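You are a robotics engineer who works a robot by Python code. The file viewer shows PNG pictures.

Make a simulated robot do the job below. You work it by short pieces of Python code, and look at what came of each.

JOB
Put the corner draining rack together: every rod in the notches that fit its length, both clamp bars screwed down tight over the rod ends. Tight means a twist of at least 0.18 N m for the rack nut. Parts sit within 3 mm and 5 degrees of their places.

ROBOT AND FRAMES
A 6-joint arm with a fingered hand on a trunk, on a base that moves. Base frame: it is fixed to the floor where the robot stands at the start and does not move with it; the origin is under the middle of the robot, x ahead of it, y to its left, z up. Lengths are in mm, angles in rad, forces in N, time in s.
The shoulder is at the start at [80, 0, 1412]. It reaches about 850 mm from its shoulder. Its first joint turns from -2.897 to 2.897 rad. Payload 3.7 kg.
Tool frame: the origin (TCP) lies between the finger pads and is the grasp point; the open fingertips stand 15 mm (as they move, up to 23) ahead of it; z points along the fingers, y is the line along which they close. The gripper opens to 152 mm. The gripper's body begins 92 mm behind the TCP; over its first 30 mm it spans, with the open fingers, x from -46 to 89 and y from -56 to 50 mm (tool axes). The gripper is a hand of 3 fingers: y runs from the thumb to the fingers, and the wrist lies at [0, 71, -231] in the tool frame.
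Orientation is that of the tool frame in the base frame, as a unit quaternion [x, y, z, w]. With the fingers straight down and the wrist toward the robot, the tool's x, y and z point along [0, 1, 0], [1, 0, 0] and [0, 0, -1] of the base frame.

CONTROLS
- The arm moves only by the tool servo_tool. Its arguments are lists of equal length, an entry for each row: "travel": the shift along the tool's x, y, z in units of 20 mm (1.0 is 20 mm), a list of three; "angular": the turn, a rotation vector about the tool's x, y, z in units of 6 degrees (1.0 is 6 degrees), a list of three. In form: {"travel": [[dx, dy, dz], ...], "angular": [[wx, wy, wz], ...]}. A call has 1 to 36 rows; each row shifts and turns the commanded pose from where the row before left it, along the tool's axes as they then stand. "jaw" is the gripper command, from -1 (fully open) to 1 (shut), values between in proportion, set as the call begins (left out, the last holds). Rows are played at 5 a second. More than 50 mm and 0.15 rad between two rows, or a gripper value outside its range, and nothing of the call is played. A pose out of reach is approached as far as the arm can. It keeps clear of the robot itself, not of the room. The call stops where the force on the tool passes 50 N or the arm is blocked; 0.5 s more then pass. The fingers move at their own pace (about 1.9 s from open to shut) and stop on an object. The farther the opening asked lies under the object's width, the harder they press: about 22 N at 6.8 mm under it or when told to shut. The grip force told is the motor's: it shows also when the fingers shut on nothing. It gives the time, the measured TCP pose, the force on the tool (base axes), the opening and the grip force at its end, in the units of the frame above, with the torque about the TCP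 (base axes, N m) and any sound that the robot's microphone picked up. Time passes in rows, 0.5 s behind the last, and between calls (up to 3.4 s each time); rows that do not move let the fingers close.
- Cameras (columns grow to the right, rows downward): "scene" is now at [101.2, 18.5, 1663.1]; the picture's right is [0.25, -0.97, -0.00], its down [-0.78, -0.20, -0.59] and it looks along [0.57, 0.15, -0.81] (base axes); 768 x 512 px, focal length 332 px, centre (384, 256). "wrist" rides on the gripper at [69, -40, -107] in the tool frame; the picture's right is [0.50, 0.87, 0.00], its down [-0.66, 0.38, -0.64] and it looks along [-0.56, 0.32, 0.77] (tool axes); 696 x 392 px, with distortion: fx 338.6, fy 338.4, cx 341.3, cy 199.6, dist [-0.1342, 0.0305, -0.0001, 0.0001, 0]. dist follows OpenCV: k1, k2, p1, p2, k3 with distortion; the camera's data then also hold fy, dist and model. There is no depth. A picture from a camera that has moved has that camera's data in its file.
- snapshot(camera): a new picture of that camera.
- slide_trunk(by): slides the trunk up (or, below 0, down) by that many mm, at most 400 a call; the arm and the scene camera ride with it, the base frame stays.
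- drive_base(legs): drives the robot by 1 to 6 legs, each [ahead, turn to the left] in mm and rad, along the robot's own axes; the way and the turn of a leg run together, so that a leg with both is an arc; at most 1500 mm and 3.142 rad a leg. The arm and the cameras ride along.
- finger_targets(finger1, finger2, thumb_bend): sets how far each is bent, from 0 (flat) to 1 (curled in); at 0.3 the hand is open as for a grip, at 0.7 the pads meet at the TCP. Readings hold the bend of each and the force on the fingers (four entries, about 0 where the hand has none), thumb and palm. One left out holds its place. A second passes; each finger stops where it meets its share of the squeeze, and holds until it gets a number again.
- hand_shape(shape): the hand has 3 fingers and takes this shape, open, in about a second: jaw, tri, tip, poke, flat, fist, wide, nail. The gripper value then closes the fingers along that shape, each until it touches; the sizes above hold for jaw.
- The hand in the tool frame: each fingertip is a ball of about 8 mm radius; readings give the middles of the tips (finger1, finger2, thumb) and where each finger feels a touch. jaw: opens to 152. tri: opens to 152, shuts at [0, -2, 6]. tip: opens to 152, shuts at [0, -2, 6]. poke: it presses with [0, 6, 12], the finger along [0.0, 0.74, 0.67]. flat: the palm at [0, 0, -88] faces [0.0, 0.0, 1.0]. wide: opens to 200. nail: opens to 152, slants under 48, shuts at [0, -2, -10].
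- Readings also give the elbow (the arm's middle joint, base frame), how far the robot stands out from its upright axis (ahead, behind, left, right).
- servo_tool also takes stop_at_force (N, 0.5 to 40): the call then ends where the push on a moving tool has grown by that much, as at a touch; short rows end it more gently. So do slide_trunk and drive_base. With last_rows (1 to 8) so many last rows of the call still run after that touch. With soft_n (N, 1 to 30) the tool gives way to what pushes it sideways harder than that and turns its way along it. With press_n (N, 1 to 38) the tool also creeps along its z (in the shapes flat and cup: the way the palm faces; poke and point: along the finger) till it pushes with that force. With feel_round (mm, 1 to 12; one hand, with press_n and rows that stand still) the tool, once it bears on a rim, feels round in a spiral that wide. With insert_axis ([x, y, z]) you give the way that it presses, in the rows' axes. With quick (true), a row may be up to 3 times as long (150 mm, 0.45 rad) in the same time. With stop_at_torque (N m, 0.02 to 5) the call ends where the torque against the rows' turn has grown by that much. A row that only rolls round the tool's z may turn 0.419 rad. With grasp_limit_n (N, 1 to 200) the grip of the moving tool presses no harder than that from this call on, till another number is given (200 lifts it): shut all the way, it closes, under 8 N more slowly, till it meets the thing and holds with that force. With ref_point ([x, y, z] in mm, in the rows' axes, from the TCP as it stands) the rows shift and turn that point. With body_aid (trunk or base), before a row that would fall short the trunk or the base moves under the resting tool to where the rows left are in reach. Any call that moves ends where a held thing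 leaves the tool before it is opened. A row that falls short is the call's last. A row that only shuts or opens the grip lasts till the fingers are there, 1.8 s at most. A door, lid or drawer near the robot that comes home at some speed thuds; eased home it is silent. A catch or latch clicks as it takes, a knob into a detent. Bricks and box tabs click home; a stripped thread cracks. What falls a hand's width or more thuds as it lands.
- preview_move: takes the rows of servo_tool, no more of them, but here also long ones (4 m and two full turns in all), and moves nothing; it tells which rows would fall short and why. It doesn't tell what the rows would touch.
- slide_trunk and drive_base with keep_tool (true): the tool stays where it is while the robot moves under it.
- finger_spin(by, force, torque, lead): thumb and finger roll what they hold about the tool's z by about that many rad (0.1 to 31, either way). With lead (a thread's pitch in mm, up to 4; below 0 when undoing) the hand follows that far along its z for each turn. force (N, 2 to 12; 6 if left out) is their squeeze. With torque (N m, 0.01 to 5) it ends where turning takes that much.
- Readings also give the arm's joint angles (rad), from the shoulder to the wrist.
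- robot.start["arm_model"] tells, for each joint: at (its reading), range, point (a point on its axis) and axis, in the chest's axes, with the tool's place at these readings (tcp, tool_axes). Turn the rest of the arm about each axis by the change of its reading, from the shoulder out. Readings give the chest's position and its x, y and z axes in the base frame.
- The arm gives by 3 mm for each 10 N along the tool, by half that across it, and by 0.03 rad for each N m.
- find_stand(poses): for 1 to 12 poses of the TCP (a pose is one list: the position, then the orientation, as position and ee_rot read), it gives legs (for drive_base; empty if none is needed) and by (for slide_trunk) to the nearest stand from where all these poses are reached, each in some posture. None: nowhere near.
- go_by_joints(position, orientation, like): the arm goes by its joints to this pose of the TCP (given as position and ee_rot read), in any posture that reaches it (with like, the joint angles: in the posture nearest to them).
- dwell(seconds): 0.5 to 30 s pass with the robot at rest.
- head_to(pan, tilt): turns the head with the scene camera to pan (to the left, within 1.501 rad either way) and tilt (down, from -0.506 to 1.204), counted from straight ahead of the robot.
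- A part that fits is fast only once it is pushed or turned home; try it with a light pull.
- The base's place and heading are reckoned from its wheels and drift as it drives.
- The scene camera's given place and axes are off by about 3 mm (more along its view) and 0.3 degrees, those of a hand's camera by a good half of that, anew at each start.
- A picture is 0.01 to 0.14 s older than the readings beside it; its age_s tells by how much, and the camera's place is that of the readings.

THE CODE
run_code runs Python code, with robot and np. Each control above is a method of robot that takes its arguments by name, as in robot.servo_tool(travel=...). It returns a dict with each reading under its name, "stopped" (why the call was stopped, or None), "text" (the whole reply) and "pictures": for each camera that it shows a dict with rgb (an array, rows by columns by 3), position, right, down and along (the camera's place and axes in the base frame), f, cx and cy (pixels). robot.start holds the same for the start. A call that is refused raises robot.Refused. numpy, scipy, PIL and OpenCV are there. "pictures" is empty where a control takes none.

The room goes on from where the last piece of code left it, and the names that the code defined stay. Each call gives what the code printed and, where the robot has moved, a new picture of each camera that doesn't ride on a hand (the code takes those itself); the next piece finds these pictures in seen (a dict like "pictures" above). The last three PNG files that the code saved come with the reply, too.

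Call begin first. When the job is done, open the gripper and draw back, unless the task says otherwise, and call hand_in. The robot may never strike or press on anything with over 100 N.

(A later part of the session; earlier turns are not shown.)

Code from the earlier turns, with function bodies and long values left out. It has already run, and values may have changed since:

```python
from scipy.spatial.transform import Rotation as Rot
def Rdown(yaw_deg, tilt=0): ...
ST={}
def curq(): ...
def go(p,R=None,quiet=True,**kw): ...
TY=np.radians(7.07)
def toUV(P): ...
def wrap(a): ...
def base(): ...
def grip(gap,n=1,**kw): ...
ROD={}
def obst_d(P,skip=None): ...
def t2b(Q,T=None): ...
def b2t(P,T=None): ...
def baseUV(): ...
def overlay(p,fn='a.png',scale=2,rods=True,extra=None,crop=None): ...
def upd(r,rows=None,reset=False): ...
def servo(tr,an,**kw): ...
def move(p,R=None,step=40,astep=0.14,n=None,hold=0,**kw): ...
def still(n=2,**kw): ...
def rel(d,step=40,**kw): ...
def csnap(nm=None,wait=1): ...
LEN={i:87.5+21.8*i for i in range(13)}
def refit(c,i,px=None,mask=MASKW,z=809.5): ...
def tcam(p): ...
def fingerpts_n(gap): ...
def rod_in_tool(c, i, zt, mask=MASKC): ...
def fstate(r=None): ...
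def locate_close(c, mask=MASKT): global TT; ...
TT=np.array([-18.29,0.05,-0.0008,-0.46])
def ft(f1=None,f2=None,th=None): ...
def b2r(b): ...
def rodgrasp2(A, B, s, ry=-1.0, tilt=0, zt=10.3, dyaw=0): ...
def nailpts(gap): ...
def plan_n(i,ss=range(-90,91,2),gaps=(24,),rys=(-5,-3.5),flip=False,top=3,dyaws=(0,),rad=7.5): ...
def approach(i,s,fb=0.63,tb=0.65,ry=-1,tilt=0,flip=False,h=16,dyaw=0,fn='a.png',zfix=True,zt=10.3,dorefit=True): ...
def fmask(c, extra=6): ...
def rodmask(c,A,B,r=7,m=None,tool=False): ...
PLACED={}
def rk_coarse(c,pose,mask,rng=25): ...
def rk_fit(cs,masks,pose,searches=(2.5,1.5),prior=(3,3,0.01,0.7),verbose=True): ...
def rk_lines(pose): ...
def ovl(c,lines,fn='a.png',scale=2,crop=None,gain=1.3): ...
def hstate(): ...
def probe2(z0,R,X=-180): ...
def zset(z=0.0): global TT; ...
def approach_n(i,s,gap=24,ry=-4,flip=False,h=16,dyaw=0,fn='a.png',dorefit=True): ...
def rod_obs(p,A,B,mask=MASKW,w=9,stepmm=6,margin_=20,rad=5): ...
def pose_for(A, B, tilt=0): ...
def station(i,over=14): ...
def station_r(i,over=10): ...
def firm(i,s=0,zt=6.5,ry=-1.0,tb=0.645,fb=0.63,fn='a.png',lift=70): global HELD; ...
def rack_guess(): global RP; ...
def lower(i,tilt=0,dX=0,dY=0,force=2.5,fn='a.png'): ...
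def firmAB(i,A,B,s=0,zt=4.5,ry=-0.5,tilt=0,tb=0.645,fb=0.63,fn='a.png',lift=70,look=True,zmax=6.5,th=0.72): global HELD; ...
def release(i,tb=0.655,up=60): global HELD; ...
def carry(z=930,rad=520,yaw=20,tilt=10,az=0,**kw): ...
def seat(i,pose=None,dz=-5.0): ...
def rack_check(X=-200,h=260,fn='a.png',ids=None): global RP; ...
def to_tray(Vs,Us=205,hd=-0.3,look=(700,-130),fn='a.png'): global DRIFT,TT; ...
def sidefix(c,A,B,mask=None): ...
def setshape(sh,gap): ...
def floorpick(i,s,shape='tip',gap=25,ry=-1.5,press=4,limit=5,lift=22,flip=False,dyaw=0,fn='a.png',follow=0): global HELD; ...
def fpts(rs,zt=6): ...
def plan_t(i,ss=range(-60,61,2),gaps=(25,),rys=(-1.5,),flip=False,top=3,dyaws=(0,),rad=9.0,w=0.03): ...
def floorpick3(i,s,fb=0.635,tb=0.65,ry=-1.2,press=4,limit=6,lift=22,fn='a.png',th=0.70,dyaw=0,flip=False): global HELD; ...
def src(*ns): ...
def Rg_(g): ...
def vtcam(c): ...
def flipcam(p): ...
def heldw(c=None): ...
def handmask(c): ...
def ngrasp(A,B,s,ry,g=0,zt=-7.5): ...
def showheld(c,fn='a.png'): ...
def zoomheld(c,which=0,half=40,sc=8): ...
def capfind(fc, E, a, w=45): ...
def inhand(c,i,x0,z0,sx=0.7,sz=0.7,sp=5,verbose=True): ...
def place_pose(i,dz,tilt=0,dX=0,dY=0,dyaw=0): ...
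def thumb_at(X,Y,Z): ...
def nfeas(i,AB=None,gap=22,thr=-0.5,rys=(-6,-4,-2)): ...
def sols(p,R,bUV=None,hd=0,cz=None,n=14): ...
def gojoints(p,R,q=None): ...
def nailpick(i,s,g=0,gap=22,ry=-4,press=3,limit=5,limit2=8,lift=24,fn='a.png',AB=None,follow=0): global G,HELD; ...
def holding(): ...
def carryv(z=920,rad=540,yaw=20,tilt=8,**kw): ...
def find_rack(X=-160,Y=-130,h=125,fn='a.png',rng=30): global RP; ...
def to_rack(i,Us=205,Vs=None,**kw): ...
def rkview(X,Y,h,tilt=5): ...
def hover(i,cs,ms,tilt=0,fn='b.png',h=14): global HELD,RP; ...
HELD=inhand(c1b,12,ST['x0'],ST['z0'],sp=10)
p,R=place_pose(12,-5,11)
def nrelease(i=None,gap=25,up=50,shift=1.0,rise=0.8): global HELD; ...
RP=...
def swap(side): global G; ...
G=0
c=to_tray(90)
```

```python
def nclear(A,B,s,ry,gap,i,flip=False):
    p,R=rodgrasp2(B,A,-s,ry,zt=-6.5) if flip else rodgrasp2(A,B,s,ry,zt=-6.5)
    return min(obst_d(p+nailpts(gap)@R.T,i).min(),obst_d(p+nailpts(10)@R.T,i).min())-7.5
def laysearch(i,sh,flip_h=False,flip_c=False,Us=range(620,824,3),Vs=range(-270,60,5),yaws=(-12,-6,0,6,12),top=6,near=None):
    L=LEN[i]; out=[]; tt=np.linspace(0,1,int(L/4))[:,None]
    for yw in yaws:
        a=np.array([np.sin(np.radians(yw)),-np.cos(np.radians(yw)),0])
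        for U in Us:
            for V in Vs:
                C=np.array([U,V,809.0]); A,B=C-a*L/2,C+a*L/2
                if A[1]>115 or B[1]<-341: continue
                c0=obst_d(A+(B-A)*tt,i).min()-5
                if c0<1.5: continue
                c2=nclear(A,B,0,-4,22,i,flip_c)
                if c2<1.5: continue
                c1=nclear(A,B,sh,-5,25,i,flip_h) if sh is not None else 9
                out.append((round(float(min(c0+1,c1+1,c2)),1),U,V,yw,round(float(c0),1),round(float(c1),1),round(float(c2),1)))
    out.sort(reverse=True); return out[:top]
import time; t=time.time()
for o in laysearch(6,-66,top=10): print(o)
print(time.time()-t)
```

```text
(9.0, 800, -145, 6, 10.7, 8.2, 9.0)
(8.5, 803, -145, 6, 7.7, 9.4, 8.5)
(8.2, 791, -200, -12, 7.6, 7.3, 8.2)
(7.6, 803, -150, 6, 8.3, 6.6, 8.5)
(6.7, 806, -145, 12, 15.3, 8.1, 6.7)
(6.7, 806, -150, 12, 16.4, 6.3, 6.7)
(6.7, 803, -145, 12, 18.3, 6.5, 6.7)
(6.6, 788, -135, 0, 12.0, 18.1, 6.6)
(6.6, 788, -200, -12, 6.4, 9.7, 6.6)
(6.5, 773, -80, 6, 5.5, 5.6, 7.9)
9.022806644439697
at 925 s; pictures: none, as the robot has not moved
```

```python
print(nailpick(6,-64,gap=22,ry=-3,limit2=14,lift=40))
```

```text
side fix [-0.47 -1.1 ] 23
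z 803.5 F [-0.4, 0.32, 2.31] T [0.0, 0.0, -0.02] gap 21.8 ff 0.0 [1.1, 1.1, 0.0, 0.1, 0.9, 0.0] [[15.9, 9.6, -10.0], [-16.0, 9.8, -9.7], [-0.6, -19.3, -10.4]] [[16.2, 9.1, -3.0], [-16.5, 9.4, -1.7], [0.2, -18.9, -1.8]]  []
z 803.5 F [-0.46, -0.07, 3.11] T [0.01, -0.01, 0.01] gap 8.2 ff 5.1 [6.2, 5.2, 0.1, 0.0, 6.1, 0.0] [[8.1, 3.9, -10.1], [-7.0, 4.0, -10.1], [-0.1, -16.6, -10.3]] [[4.3, 2.2, -5.7], [-2.9, 2.1, -6.1], [0.7, -11.6, -8.2]]  []
z 803.2 F [0.22, -0.21, 1.85] T [0.02, -0.02, -0.02] gap 8.2 ff 14.2 [14.5, 14.5, 0.1, 0.0, 15.1, 0.1] [[5.0, 3.6, -10.8], [-6.8, 4.2, -11.0], [-0.1, -16.6, -10.3]] [[2.5, 0.0, -7.3], [-2.9, -1.4, -7.1], [0.1, -11.9, -7.6]]  []
z 843.0 F [0.05, 0.21, -0.41] T [0.03, 0.01, -0.05] gap 7.8 ff 14.0 [15.5, 15.5, 0.1, 0.1, 14.9, 0.1] [[5.0, 3.6, -10.8], [-6.8, 4.2, -11.0], [-0.1, -16.6, -10.3]] [[2.5, -0.2, -6.9], [-2.1, -0.1, -7.5], [-0.7, -11.7, -7.6]]  []
z 842.9 F [0.11, -0.08, -0.52] T [0.05, 0.03, -0.01] gap 7.8 ff 14.2 [15.5, 15.4, 0.1, 0.0, 14.9, 0.0] [[5.0, 3.6, -10.8], [-6.8, 4.2, -11.0], [-0.1, -16.6, -10.3]] [[3.4, 0.1, -7.7], [-2.4, 0.0, -8.0], [0.2, -11.7, -8.1]]  []
inhand [-44.9  -7.2  -9.5] [ 1.732e+02 -5.900e+00 -1.000e-01] n 20 w 9.29 ends [-1] res 0.21 [ 0.1 -0.1 -0.4  0.5 -0.1  0.1]
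True
at 943 s; pictures: scene, c.png, a.png
```

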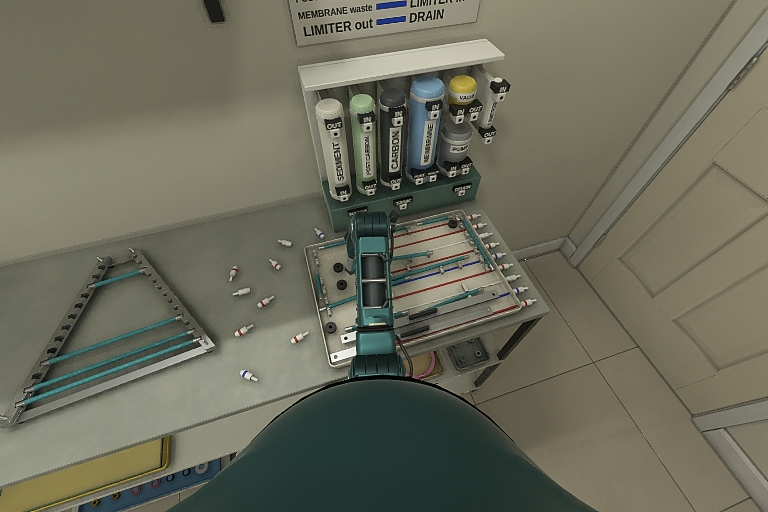

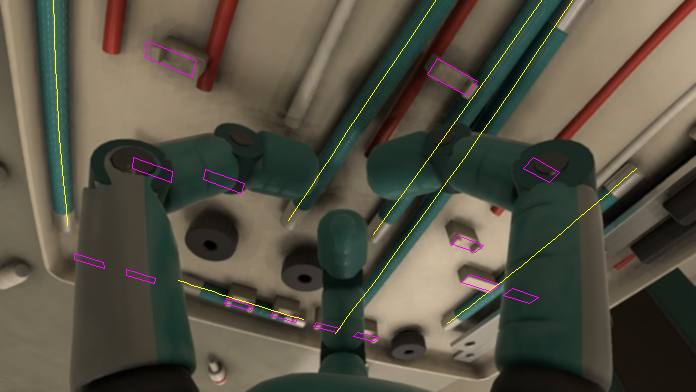

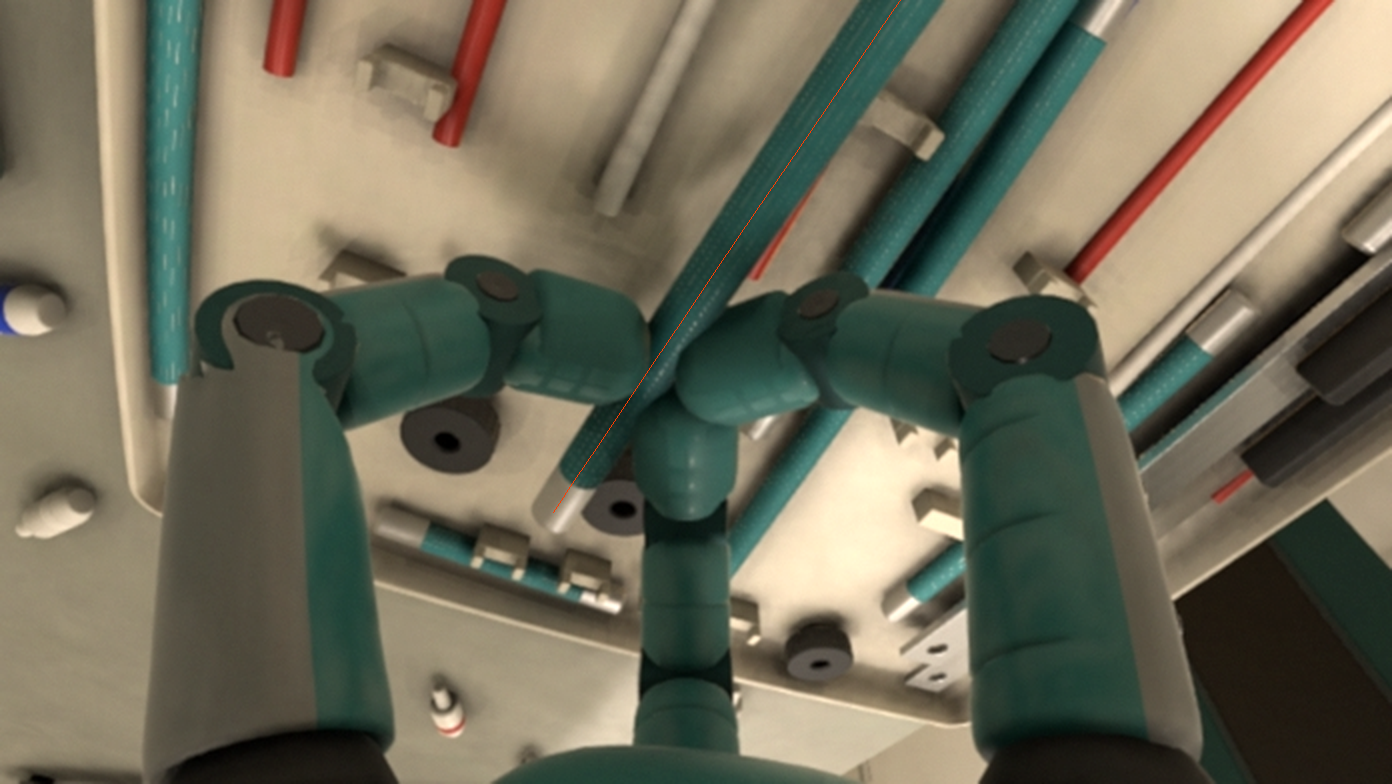

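```python
def laydown(i,U,V,yw=0,gap=24,zc=850,fn='a.png'):
    # lay the nail-held rod on the tray floor, centre at U,V; the tool stays upright
    global HELD
    a=np.array([np.sin(np.radians(yw)),-np.cos(np.radians(yw)),0]); C=np.array([U,V,809.0]); L=LEN[i]
    A,B=t2b(C-a*L/2),t2b(C+a*L/2); x0=(HELD[0][0]+HELD[1][0])/2; sg=-1 if abs(G)%120==0 else 1
    pg,Rg=ngrasp(A,B,-x0,6.5*sg,G)
    if ST['p'][2]<zc: rel([0,0,zc-ST['p'][2]],step=8)
    go([pg[0],pg[1],max(zc,ST['p'][2])],Rg,step=15,astep=0.08); go(pg+[0,0,22],Rg,step=8); assert holding()
    move(pg+[0,0,-1],Rg,step=2,stop_at_force=2.5); fstate()
    if ST['p'][2]>pg[2]+5: print('early touch'); ovl(csnap(),[],fn); return False
    ROD[i]=[b2t(A)*[1,1,0]+[0,0,809.5],b2t(B)*[1,1,0]+[0,0,809.5]]
    ok=nrelease(None,gap=gap,up=45,rise=0.5,shift=1.5)
    c=csnap(wait=2); refit(c,i,mask=fmask(c,2)); overlay(c,fn); return ok
print(laydown(6,795,-143,3))
```

```text
z 802.7 F [-0.1, -1.0, 1.4] T [-0.03, -0.03, 0.03] gap 7.7 ff 14.2 [16.5, 18.9, 0.0, 0.0, 15.5, 0.0] [[5.0, 3.6, -10.8], [-5.5, 3.2, -10.6], [0.8, -17.7, -10.9]] [[3.1, 0.0, -6.7], [-1.8, 0.4, -6.6], [0.4, -11.8, -7.8]] stopped in row 12: the force on the tool changed by as much as was asked; the commanded pose now lies on the row's line, as far along as the tool got ["stopped in row 12: the force on the tool changed by as much as was asked; the commanded pose now lies on the row's line, as far along as the tool got"]
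z 804.2 F [0.25, 0.19, 0.3] T [-0.02, 0.0, 0.0] gap 24.7 ff 0.0 [0.0, 0.0, 0.0, 0.0, 0.0, 0.0] [[17.2, 9.9, -10.1], [-18.7, 9.8, -10.3], [-0.4, -19.6, -9.7]] None  []
rod 6 [788.6 -34.  809.5] [ 798.4 -252.1  809.5] moved [-0.7 -0.   0. ] [-2.3 -0.1  0. ] L 218.3 13 0 0 9.4
True
at 956 s; pictures: scene, a.png
```

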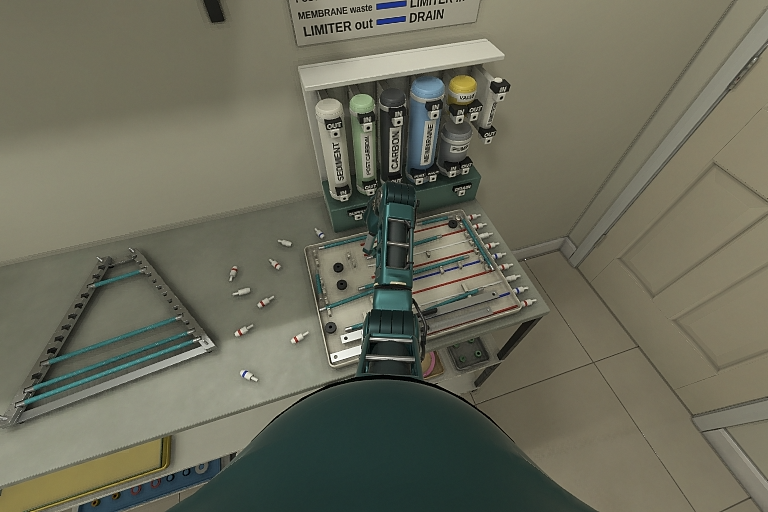

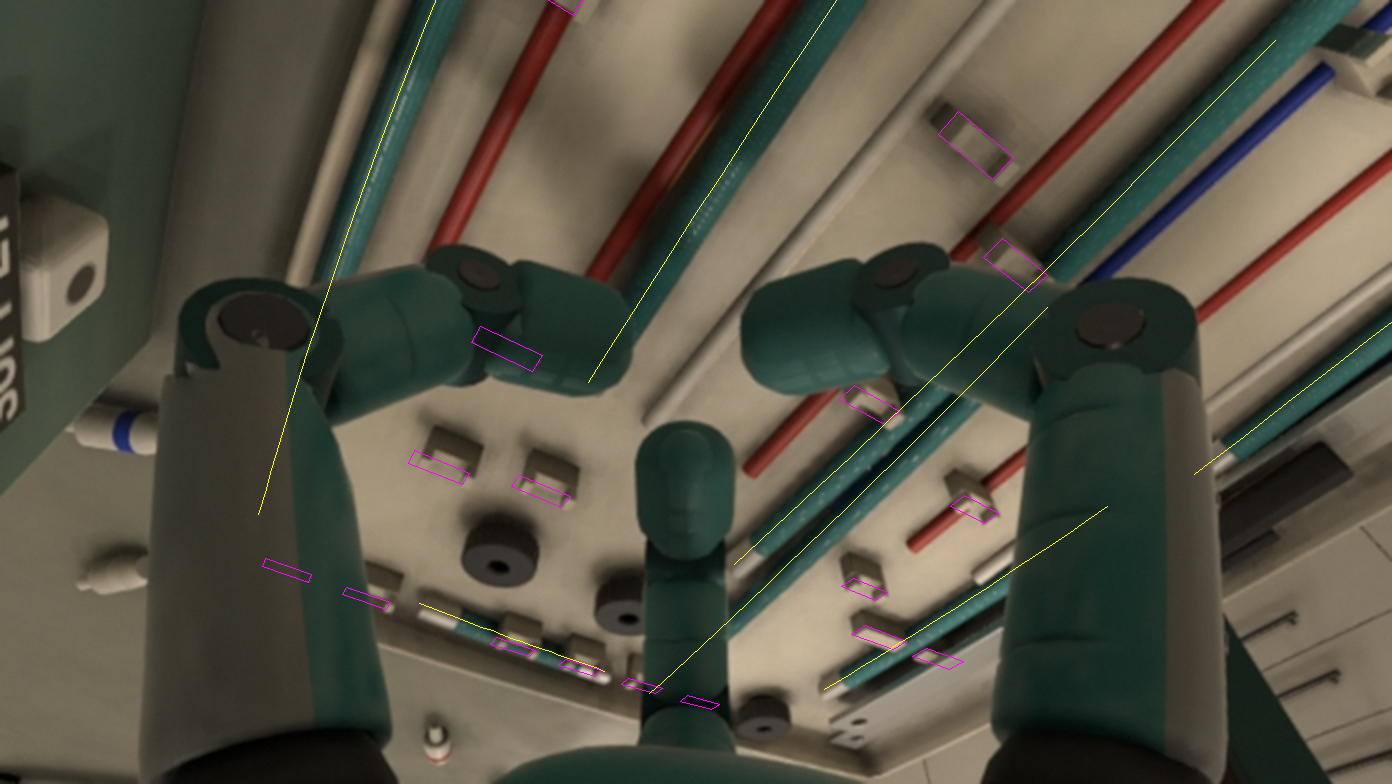

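```python
def endlook(i,g=0,h=42,x=55):
    A,B=[t2b(P) for P in ROD[i]]; p,R=ngrasp(A,B,LEN[i]/2-x,0,g)
    if ST['p'][2]<845: rel([0,0,848-ST['p'][2]])
    go(p+[0,0,max(h,46)],R); c=csnap(wait=2); refit(c,i,mask=fmask(c,2)); return c
c=endlook(6); overlay(c,'b.png',scale=1)
ok=nailpick(6,0,gap=22,ry=-4,limit2=11,lift=40); print(ok)
```

```text
rod 6 [789.6 -32.5 809.5] [ 799.9 -252.1  809.5] moved [ 1.   1.6 -0. ] [1.5 0.  0. ] L 219.9 17 1 1 9.4
side fix [-1.19 -0.08] 32
z 804.0 F [-0.32, 0.07, 2.7] T [-0.03, 0.04, -0.03] gap 22.3 ff 0.0 [2.5, 0.9, 0.0, 0.0, 0.3, 0.0] [[17.5, 9.8, -9.5], [-16.2, 10.8, -9.4], [-0.5, -19.3, -9.8]] [[18.0, 10.0, -1.6], [-17.0, 10.1, -1.5], None]  []
z 804.4 F [-0.65, -0.05, 3.07] T [-0.03, 0.0, 0.01] gap 8.0 ff 5.2 [6.7, 5.9, 0.1, 0.0, 6.7, 0.0] [[7.1, 4.3, -9.5], [-8.7, 3.5, -10.3], [0.3, -17.2, -10.2]] [[3.2, 2.1, -7.0], [-3.6, 1.9, -4.9], [-0.4, -11.8, -8.4]]  []
z 804.4 F [1.06, -0.07, 2.7] T [0.0, -0.06, 0.0] gap 7.9 ff 5.3 [6.8, 6.1, 0.1, 0.0, 6.7, 0.0] [[7.1, 4.3, -9.5], [-8.7, 3.5, -10.3], [0.3, -17.2, -10.2]] [[3.5, 1.7, -5.5], [-3.5, 1.6, -4.1], [-0.6, -12.2, -7.3]]  []
z 842.9 F [0.02, -0.31, -0.33] T [-0.01, -0.01, 0.02] gap 7.2 ff 4.8 [6.9, 5.8, 0.0, 0.0, 5.2, 0.1] [[7.1, 4.3, -9.5], [-8.7, 3.5, -10.3], [0.3, -17.2, -10.2]] [[2.4, 1.4, -4.7], [-3.2, 1.2, -5.2], [-0.5, -11.9, -7.0]]  []
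z 842.9 F [0.04, -0.07, -0.69] T [0.01, 0.0, 0.01] gap 7.2 ff 5.5 [6.9, 5.8, 0.0, 0.0, 5.2, 0.0] [[7.1, 4.3, -9.5], [-8.7, 3.5, -10.3], [0.3, -17.2, -10.2]] [[3.3, 1.2, -5.2], [-2.5, 2.4, -5.0], [0.2, -12.0, -7.2]]  []
inhand [-108.8   -4.8   -3.2] [109.3  -9.3 -11.7] n 41 w 9.01 ends [-1] res 0.25 [-0.1  0.   0.4  0.5  0.4 -0. ]
True
at 972 s; pictures: scene, b.png, c.png, a.png
```

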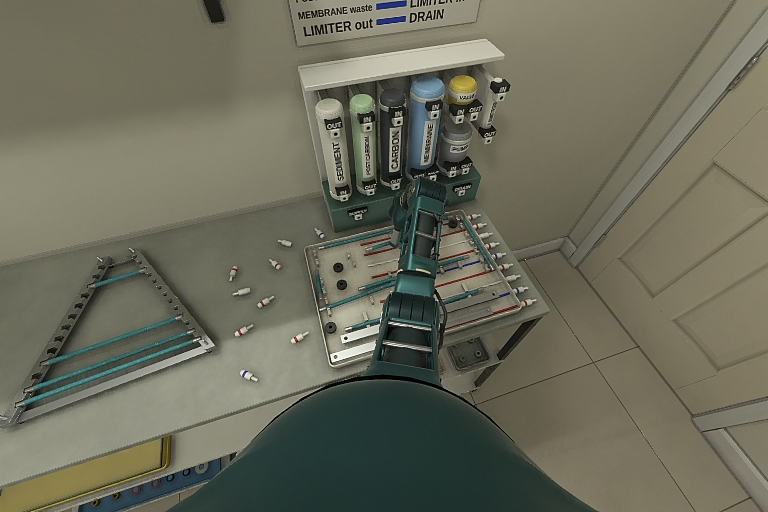

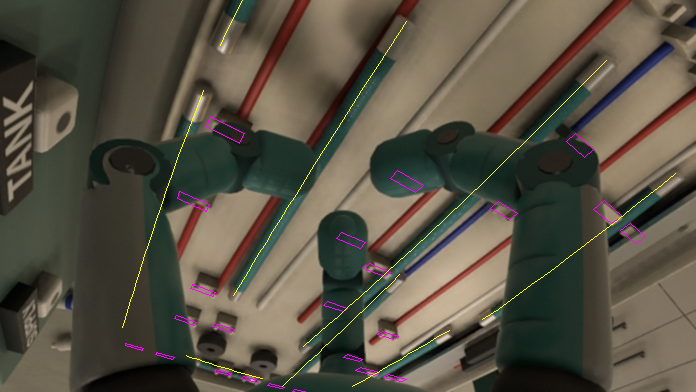

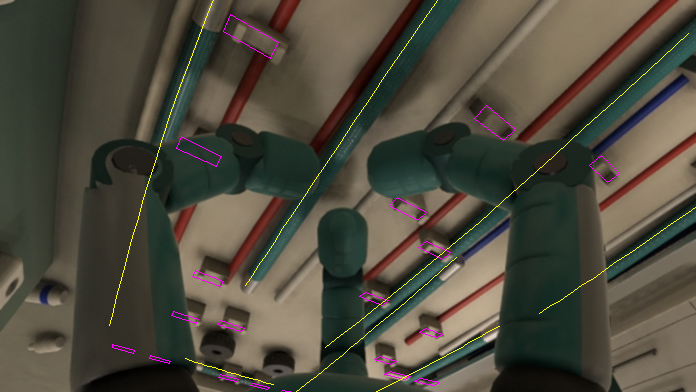

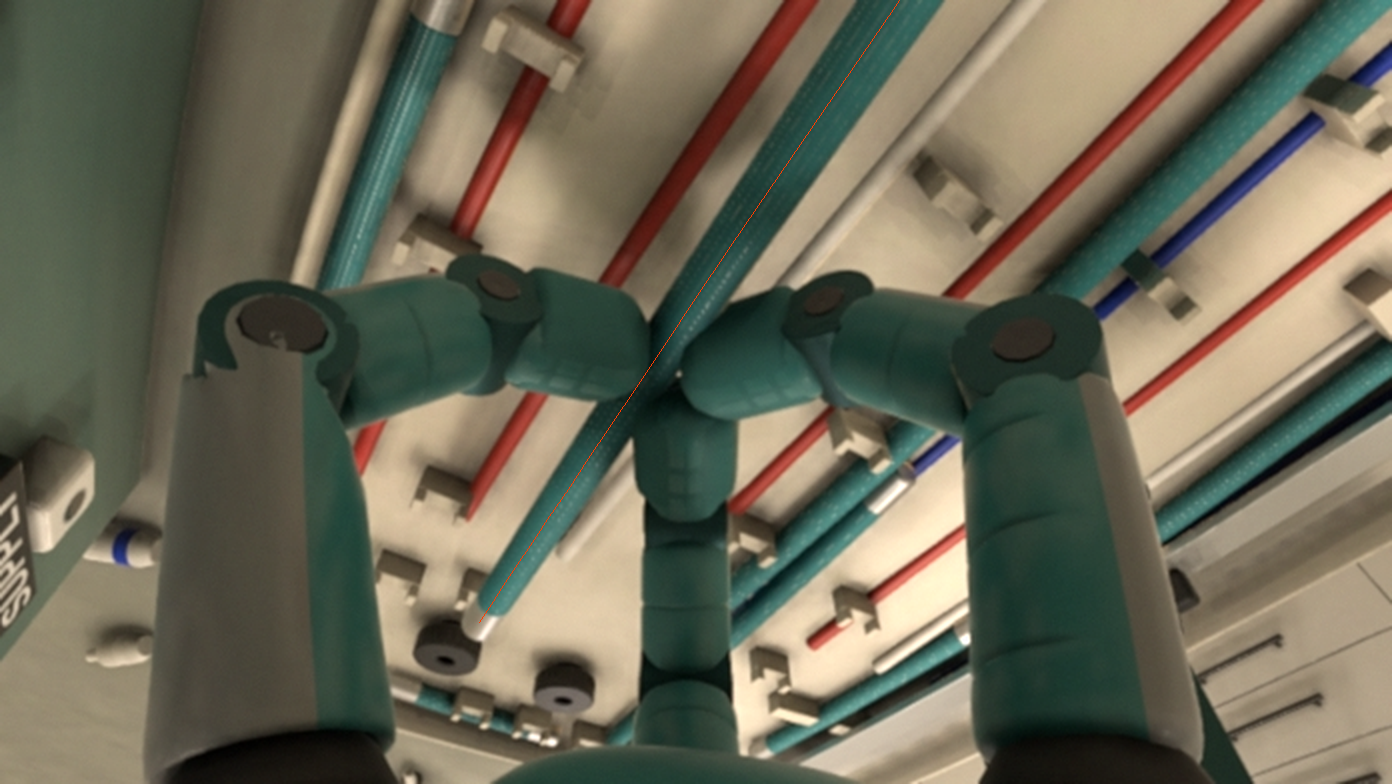

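```python
rel([0,0,-15],step=8)
def shake():
    tr=[[0.6,0,0],[-0.6,0,0],[0,0.4,0],[0,-0.4,0],[0,0,-0.6],[0,0,0.6]]*2+[[0,0,0]]*3
    servo(tr,[[0,0,0]]*len(tr)); fstate()
shake(); still(8,jaw=1,grasp_limit_n=10); fstate(); shake()
c=csnap(); HELD=inhand(c,6,ST['x0'],-6.0,sp=6); showheld(c)
```

```text
z 827.4 F [-0.09, -0.05, -0.73] T [-0.02, 0.02, 0.01] gap 7.2 ff 4.7 [7.0, 5.9, 0.1, 0.1, 5.2, 0.0] [[7.1, 4.3, -9.5], [-8.1, 4.3, -8.9], [0.3, -17.2, -10.2]] [[2.7, 0.6, -4.2], [-3.6, 2.1, -4.8], [-0.5, -11.4, -6.5]]  []
z 827.5 F [-0.08, -0.1, -0.78] T [0.03, -0.04, 0.02] gap 7.2 ff 4.7 [7.0, 5.9, 0.1, 0.1, 5.2, 0.1] [[7.1, 4.3, -9.5], [-8.1, 4.3, -8.9], [0.3, -17.2, -10.2]] [[2.6, 1.4, -4.1], [-3.1, 1.8, -4.8], [0.3, -10.8, -6.9]]  []
z 827.5 F [0.13, 0.17, -0.73] T [0.01, 0.03, 0.01] gap 7.2 ff 4.5 [7.0, 5.9, 0.0, 0.2, 5.2, 0.0] [[7.1, 4.3, -9.5], [-8.1, 4.3, -8.9], [0.3, -17.2, -10.2]] [[3.4, 0.9, -3.6], [-3.3, 2.2, -4.5], [0.3, -11.9, -7.7]]  []
inhand [-108.8   -4.8   -2.6] [109.3  -8.6  -9.4] n 41 w 9.07 ends [-1] res 0.14 [-0.   0.   0.3 -0.1  0.3 -0. ]
at 981 s; pictures: scene, a.png
```

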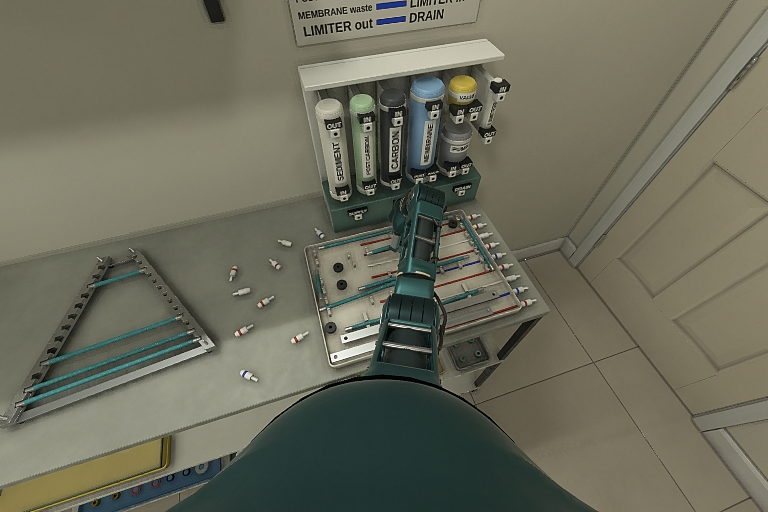

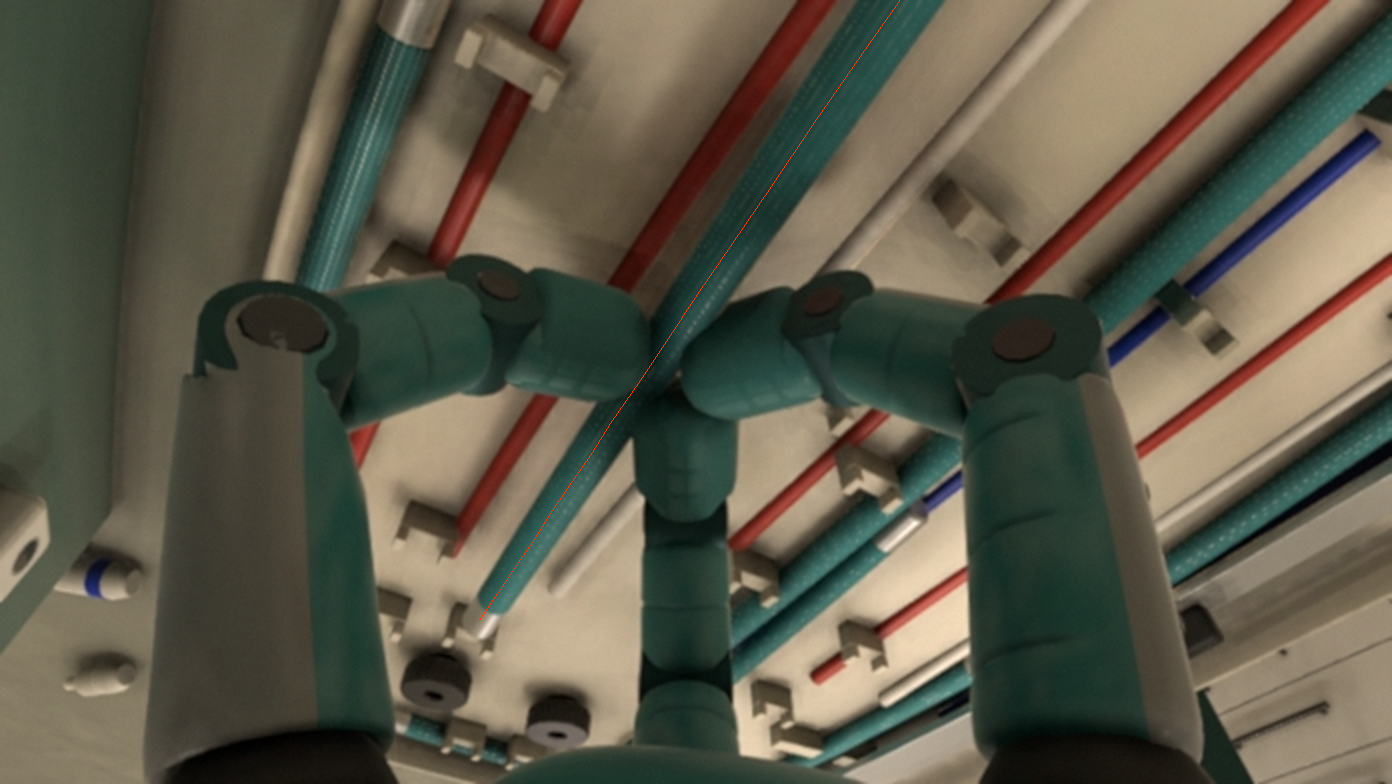

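```python
A,B,pg,Rg=ST['pick']
move(pg+[0,0,6],Rg,step=6); move(pg+[0,0,-1],Rg,step=1.5,stop_at_force=3); fstate()
still(5,grasp_limit_n=2); grip(22); still(6,press_n=5); fstate(); print(np.degrees(Rot.from_matrix(Rg.T@ST['R']).as_rotvec()),Rg.T@(ST['p']-pg))
still(8,press_n=5,jaw=1,grasp_limit_n=5); fstate()
still(6,press_n=4,grasp_limit_n=11); fstate()
rel([0,0,25],step=5,hold=3); fstate(); shake()
```

```text
z 804.5 F [0.3, 1.2, 0.3] T [0.0, 0.01, -0.03] gap 7.2 ff 5.2 [7.9, 6.6, 0.0, 0.0, 5.6, 0.0] [[7.1, 4.3, -9.5], [-8.1, 3.4, -9.9], [0.3, -17.2, -10.2]] [[2.9, 1.0, -3.7], [-3.3, 2.1, -5.0], [-0.1, -10.7, -6.7]] stopped in row 5: the force on the tool changed by as much as was asked; the commanded pose now lies on the row's line, as far along as the tool got ["stopped in row 5: the force on the tool changed by as much as was asked; the commanded pose now lies on the row's line, as far along as the tool got"]
z 803.2 F [-0.36, 0.1, 3.87] T [0.0, -0.02, 0.01] gap 22.0 ff 0.0 [1.4, 1.6, 0.1, 0.0, 1.8, 0.1] [[16.0, 9.8, -10.2], [-15.9, 9.6, -10.0], [-0.4, -18.2, -9.5]] [[16.2, 10.2, -2.8], [-16.9, 9.8, -2.0], [-0.9, -17.7, -1.8]]  []
[ 0.21766914  0.26605048 -0.19210594] [ 0.58194697 -1.93756238 -1.17931284]
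z 803.0 F [-0.89, 0.12, 5.11] T [-0.01, 0.01, 0.01] gap 8.9 ff 5.3 [7.4, 6.8, 0.0, 0.0, 6.4, 0.0] [[7.4, 4.4, -9.6], [-7.7, 3.5, -9.8], [0.1, -17.8, -9.9]] [[3.6, 2.3, -6.0], [-3.8, 2.1, -5.8], [-0.2, -12.1, -6.9]]  []
z 802.9 F [0.05, -0.28, 3.89] T [0.0, -0.03, 0.02] gap 8.8 ff 11.1 [12.6, 11.4, 0.0, 0.0, 11.2, 0.0] [[7.4, 4.4, -9.6], [-7.7, 3.5, -9.8], [0.1, -17.8, -9.9]] [[3.2, 1.9, -5.2], [-3.5, 2.9, -5.3], [0.4, -11.2, -7.9]]  []
z 825.9 F [0.0, 0.1, -0.25] T [0.0, -0.02, -0.01] gap 8.4 ff 10.9 [10.6, 10.4, 0.0, 0.2, 13.3, 0.0] [[6.8, 4.2, -11.3], [-7.1, 4.1, -10.4], [0.1, -17.8, -9.9]] [[3.7, -1.0, -7.4], [-3.9, -0.5, -6.8], [0.2, -12.1, -8.2]]  []
z 825.5 F [0.19, -0.12, -0.49] T [-0.01, -0.03, 0.01] gap 8.4 ff 11.0 [10.9, 10.9, 0.0, 0.1, 13.5, 0.0] [[6.8, 4.2, -11.3], [-7.1, 4.1, -10.4], [0.1, -17.8, -9.9]] [[4.8, -0.6, -5.8], [-3.7, -1.1, -6.9], [-0.4, -12.0, -8.4]]  []
at 995 s; pictures: scene
```

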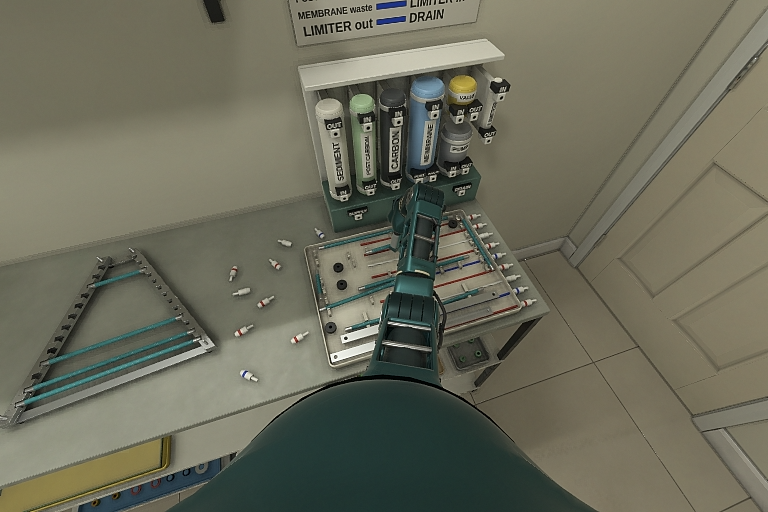

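```python
A,B,pg,Rg=ST['pick']; rel([0,0,25],step=10); c=csnap(wait=2); x0=-((Rg@Rg_(G)).T@(ST['p']-pg))[0]; ST['x0']=x0; ST['z0']=-6.8
HELD=inhand(c,6,ST['x0'],ST['z0'],sp=6)
def drive(legs,keep=False):
    kw={'keep_tool':True} if keep else {}
    r=upd(robot.drive_base(legs=[[float(a),float(b)] for a,b in legs],**kw),reset=True)
    if r['stopped']: print('!! drive',r['stopped'])
    return r
def stand2(U,V,hd,lane=170):
    # like stand, but the hand stays over the table while the base turns
    b=baseUV(); h=wrap(base()[2]-TY)
    if b[0]>lane+8: drive([[-(b[0]-lane)/np.cos(h),0]],True)
    b=baseUV(); tgt=np.array([min(U,lane),V-max(0,U-lane)*np.tan(hd)]); d=tgt-b; a=np.arctan2(d[1],d[0])
    drive([[0,wrap(a+TY-base()[2])]],True)
    e=wrap(a+TY-base()[2]); assert abs(e)<0.1, e
    if abs(e)>0.012: drive([[0,e]])
    drive([[np.linalg.norm(d),0]])
    drive([[0,wrap(hd+TY-base()[2])]],True)
    b=baseUV(); h=wrap(base()[2]-TY)
    if abs(U-b[0])>4: drive([[(U-b[0])/np.cos(h),0]])
    print('stand',baseUV().round(),round(wrap(base()[2]-TY),3),'hand',toUV(ST['p']).round())
def to_rack(i,Us=205,Vs=None,z=900,**kw):
    U=953-25*i; Vs=Vs or (590+0.22*(U-290)+10 if G==0 else 600)
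    b=baseUV()
    if ST['p'][2]<880: rel([0,0,885-ST['p'][2]],step=15)
    go(t2b([700,b[1]-(90 if G==0 else 20),z]),Rdown(np.degrees(TY+TT[2])+8,5)@Rg_(G).T,step=30)
    stand2(Us,Vs,-0.15); fstate(); assert holding(); rack_guess()
    return find_rack(**kw)
ROD.pop(6); c1,m1=to_rack(6); fstate()
```

```text
inhand [-109.3   -6.1   -6.8] [109.   -7.2  -6.8] n 42 w 9.06 ends [-1] res 0.14 [ 0.   0.   0.  -0.   0.1 -0. ]
stand [201. 720.] -0.139 hand [647. 632. 901.]
z 902.2 F [0.1, 0.1, -1.2] T [0.01, -0.01, 0.0] gap 8.0 ff 11.3 [11.8, 11.6, 0.0, 0.0, 14.0, 0.1] [[5.7, 4.3, -10.8], [-7.1, 4.1, -10.4], [0.1, -17.8, -9.9]] [[3.1, -1.8, -7.2], [-4.4, -1.3, -6.8], [0.5, -11.5, -8.0]]  []
rack [766.1849, 707.8222, 0.2492, 827.3955] d [0.194, -0.256, 0.001, 0.226] [35] res 0.09
score 8.3
z 957.9 F [-0.03, 0.37, -0.4] T [0.01, -0.02, -0.02] gap 8.0 ff 11.2 [11.6, 11.5, 0.1, 0.1, 13.9, 0.0] [[5.7, 4.3, -10.8], [-7.1, 4.1, -10.4], [0.1, -17.8, -9.9]] [[2.9, -1.5, -7.3], [-3.5, -1.1, -6.6], [0.2, -12.0, -8.1]]  []
at 1038 s; pictures: scene, a.png
```

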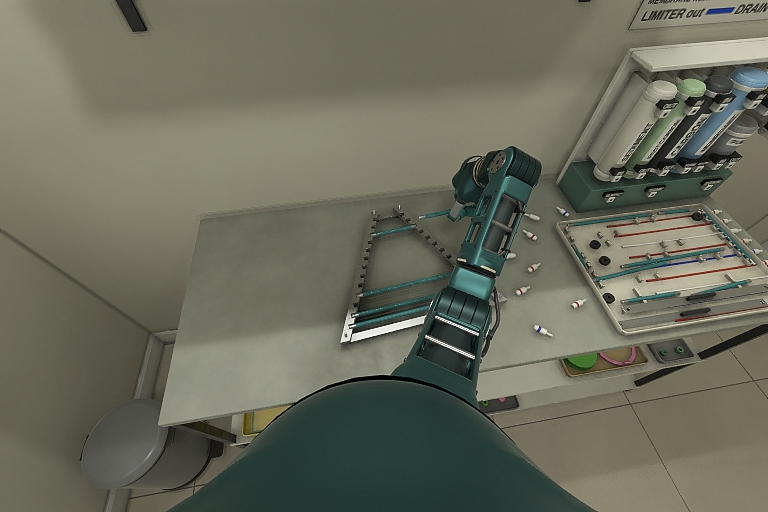

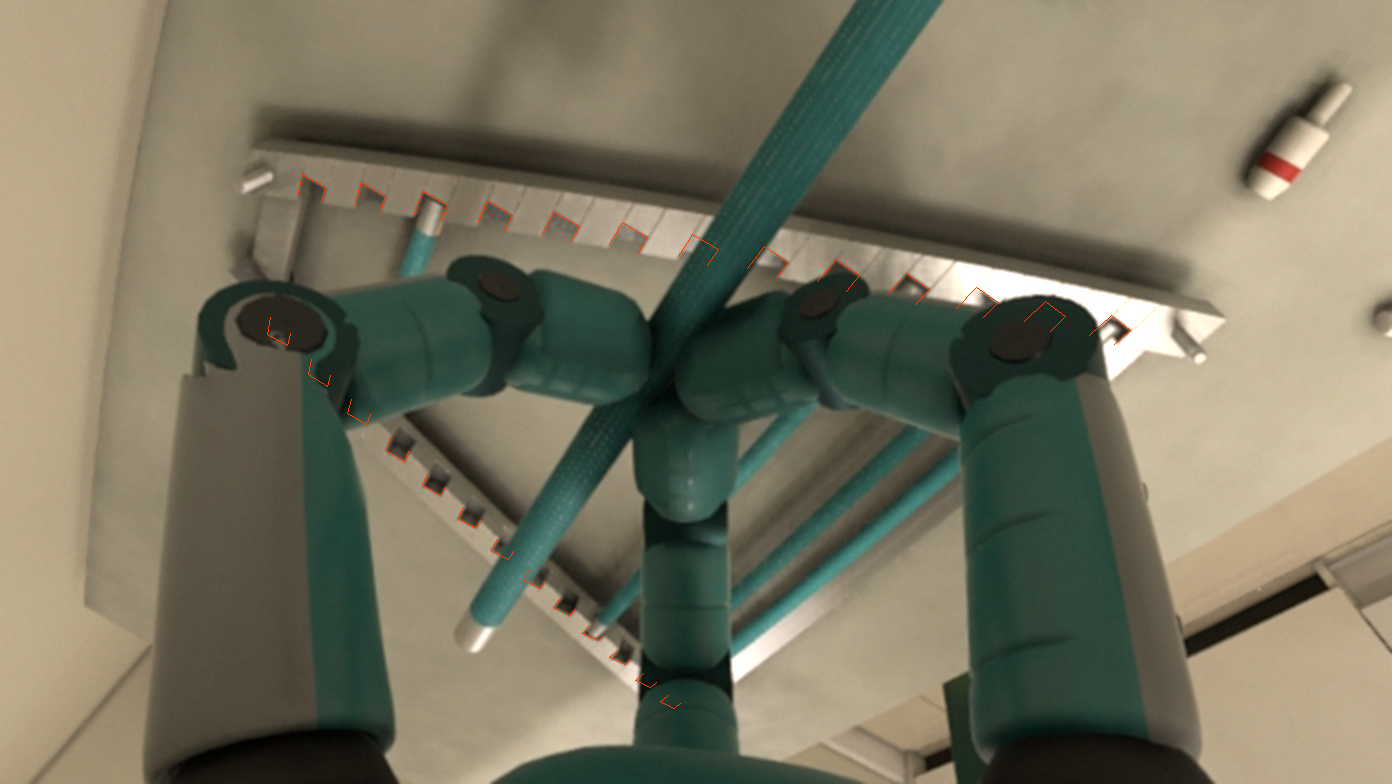

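```python
c2=hover(6,[c1],[m1],fn='c.png')
dz=lower(6,force=2,fn='b.png'); fstate()
if dz<-2.5:
    if nrelease(6,up=70): ca=rack_check(X=-170,h=250)
```

```text
inhand [-109.3   -6.1   -7.4] [109.   -7.7  -6.2] n 42 w 9.48 ends [-1] res 0.2 [-0.   0.  -0.   0.1  0.1 -0. ]
z 864.4 F [-0.07, 0.05, -0.96] T [0.02, 0.01, 0.01] gap 8.0 ff 10.6 [11.4, 11.4, 0.0, 0.0, 13.8, 0.0] [[5.7, 4.3, -10.8], [-7.1, 4.1, -10.4], [0.1, -17.8, -9.9]] [[3.1, -1.2, -6.6], [-2.8, -0.7, -6.9], [-0.4, -11.6, -7.1]]  []
inhand [-109.3   -6.1   -7.3] [109.   -7.8  -6.3] n 41 w 9.44 ends [-1] res 0.11 [-0.   0.  -0.   0.   0.1 -0. ]
z 835.8 F [-0.21, -0.21, -0.35] T [0.0, 0.04, -0.01] gap 8.0 ff 10.2 [11.5, 11.5, 0.1, 0.0, 13.7, 0.0] [[5.7, 4.3, -10.8], [-7.1, 4.1, -10.4], [0.1, -17.8, -9.9]] [[2.8, -1.2, -7.1], [-2.8, -0.8, -7.5], [-0.1, -12.0, -7.9]]  []
inhand [-109.3   -6.2   -7.4] [109.   -7.7  -6.2] n 40 w 9.64 ends [-1] res 0.18 [-0.   0.  -0.   0.   0.1 -0. ]
rack [766.527, 708.6356, 0.2485, 827.5584] d [0.342, 0.813, -0.001, 0.163] [36, 7, 5] res 0.1
[[-151.1, 107.1, 14.3], [-150.7, -111.2, 13.9]] F [-0.21, -0.21, -0.35] T [0.0, 0.04, -0.01] ff 10.2   []
[[-150.8, 107.8, -4.8], [-150.3, -110.5, -5.0]] F [0.5, -0.12, 0.52] T [-0.06, 0.01, 0.02] ff 10.9   []
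z 816.9 F [0.5, -0.12, 0.52] T [-0.06, 0.01, 0.02] gap 8.0 ff 10.9 [11.3, 12.1, 0.0, 0.0, 14.0, 0.0] [[5.7, 4.3, -10.8], [-7.1, 4.1, -10.4], [0.1, -17.8, -9.9]] [[2.8, -1.0, -7.0], [-2.6, -0.5, -7.8], [0.3, -11.3, -7.6]]  []
z 819.3 F [0.06, 0.05, -0.09] T [-0.02, 0.0, 0.02] gap 24.4 ff 0.1 [0.0, 0.0, 0.0, 0.0, 0.0, 0.0] [[18.4, 10.3, -8.8], [-18.8, 10.0, -10.4], [-0.3, -21.1, -10.1]] None  []
rack [766.8475, 708.2552, 0.2499, 827.0231] d [0.321, -0.38, 0.001, -0.535] [51] res 0.06
2 want X -49.9 [-50.1  65.4  -5. ] [-49.7 -66.   -5. ] 1 1 L 131.4 w 10.4
6 want X -149.8 [-150.3  109.9   -5. ] [-150.7 -109.6   -5. ] 1 1 L 219.5 w 10.19
9 want X -224.7 [-225.1  143.    -5. ] [-225.6 -142.4   -5. ] 1 1 L 285.4 w 9.95
11 want X -274.7 [-274.1  163.7   -5. ] [-274.8 -163.7   -5. ] 0 0 L 327.3 w 10.17
12 want X -299.6 [-299.2  174.6   -5. ] [-299.7 -174.6   -5. ] 0 0 L 349.1 w 10.06
at 1056 s; pictures: scene, c.png, b.png, a.png
```

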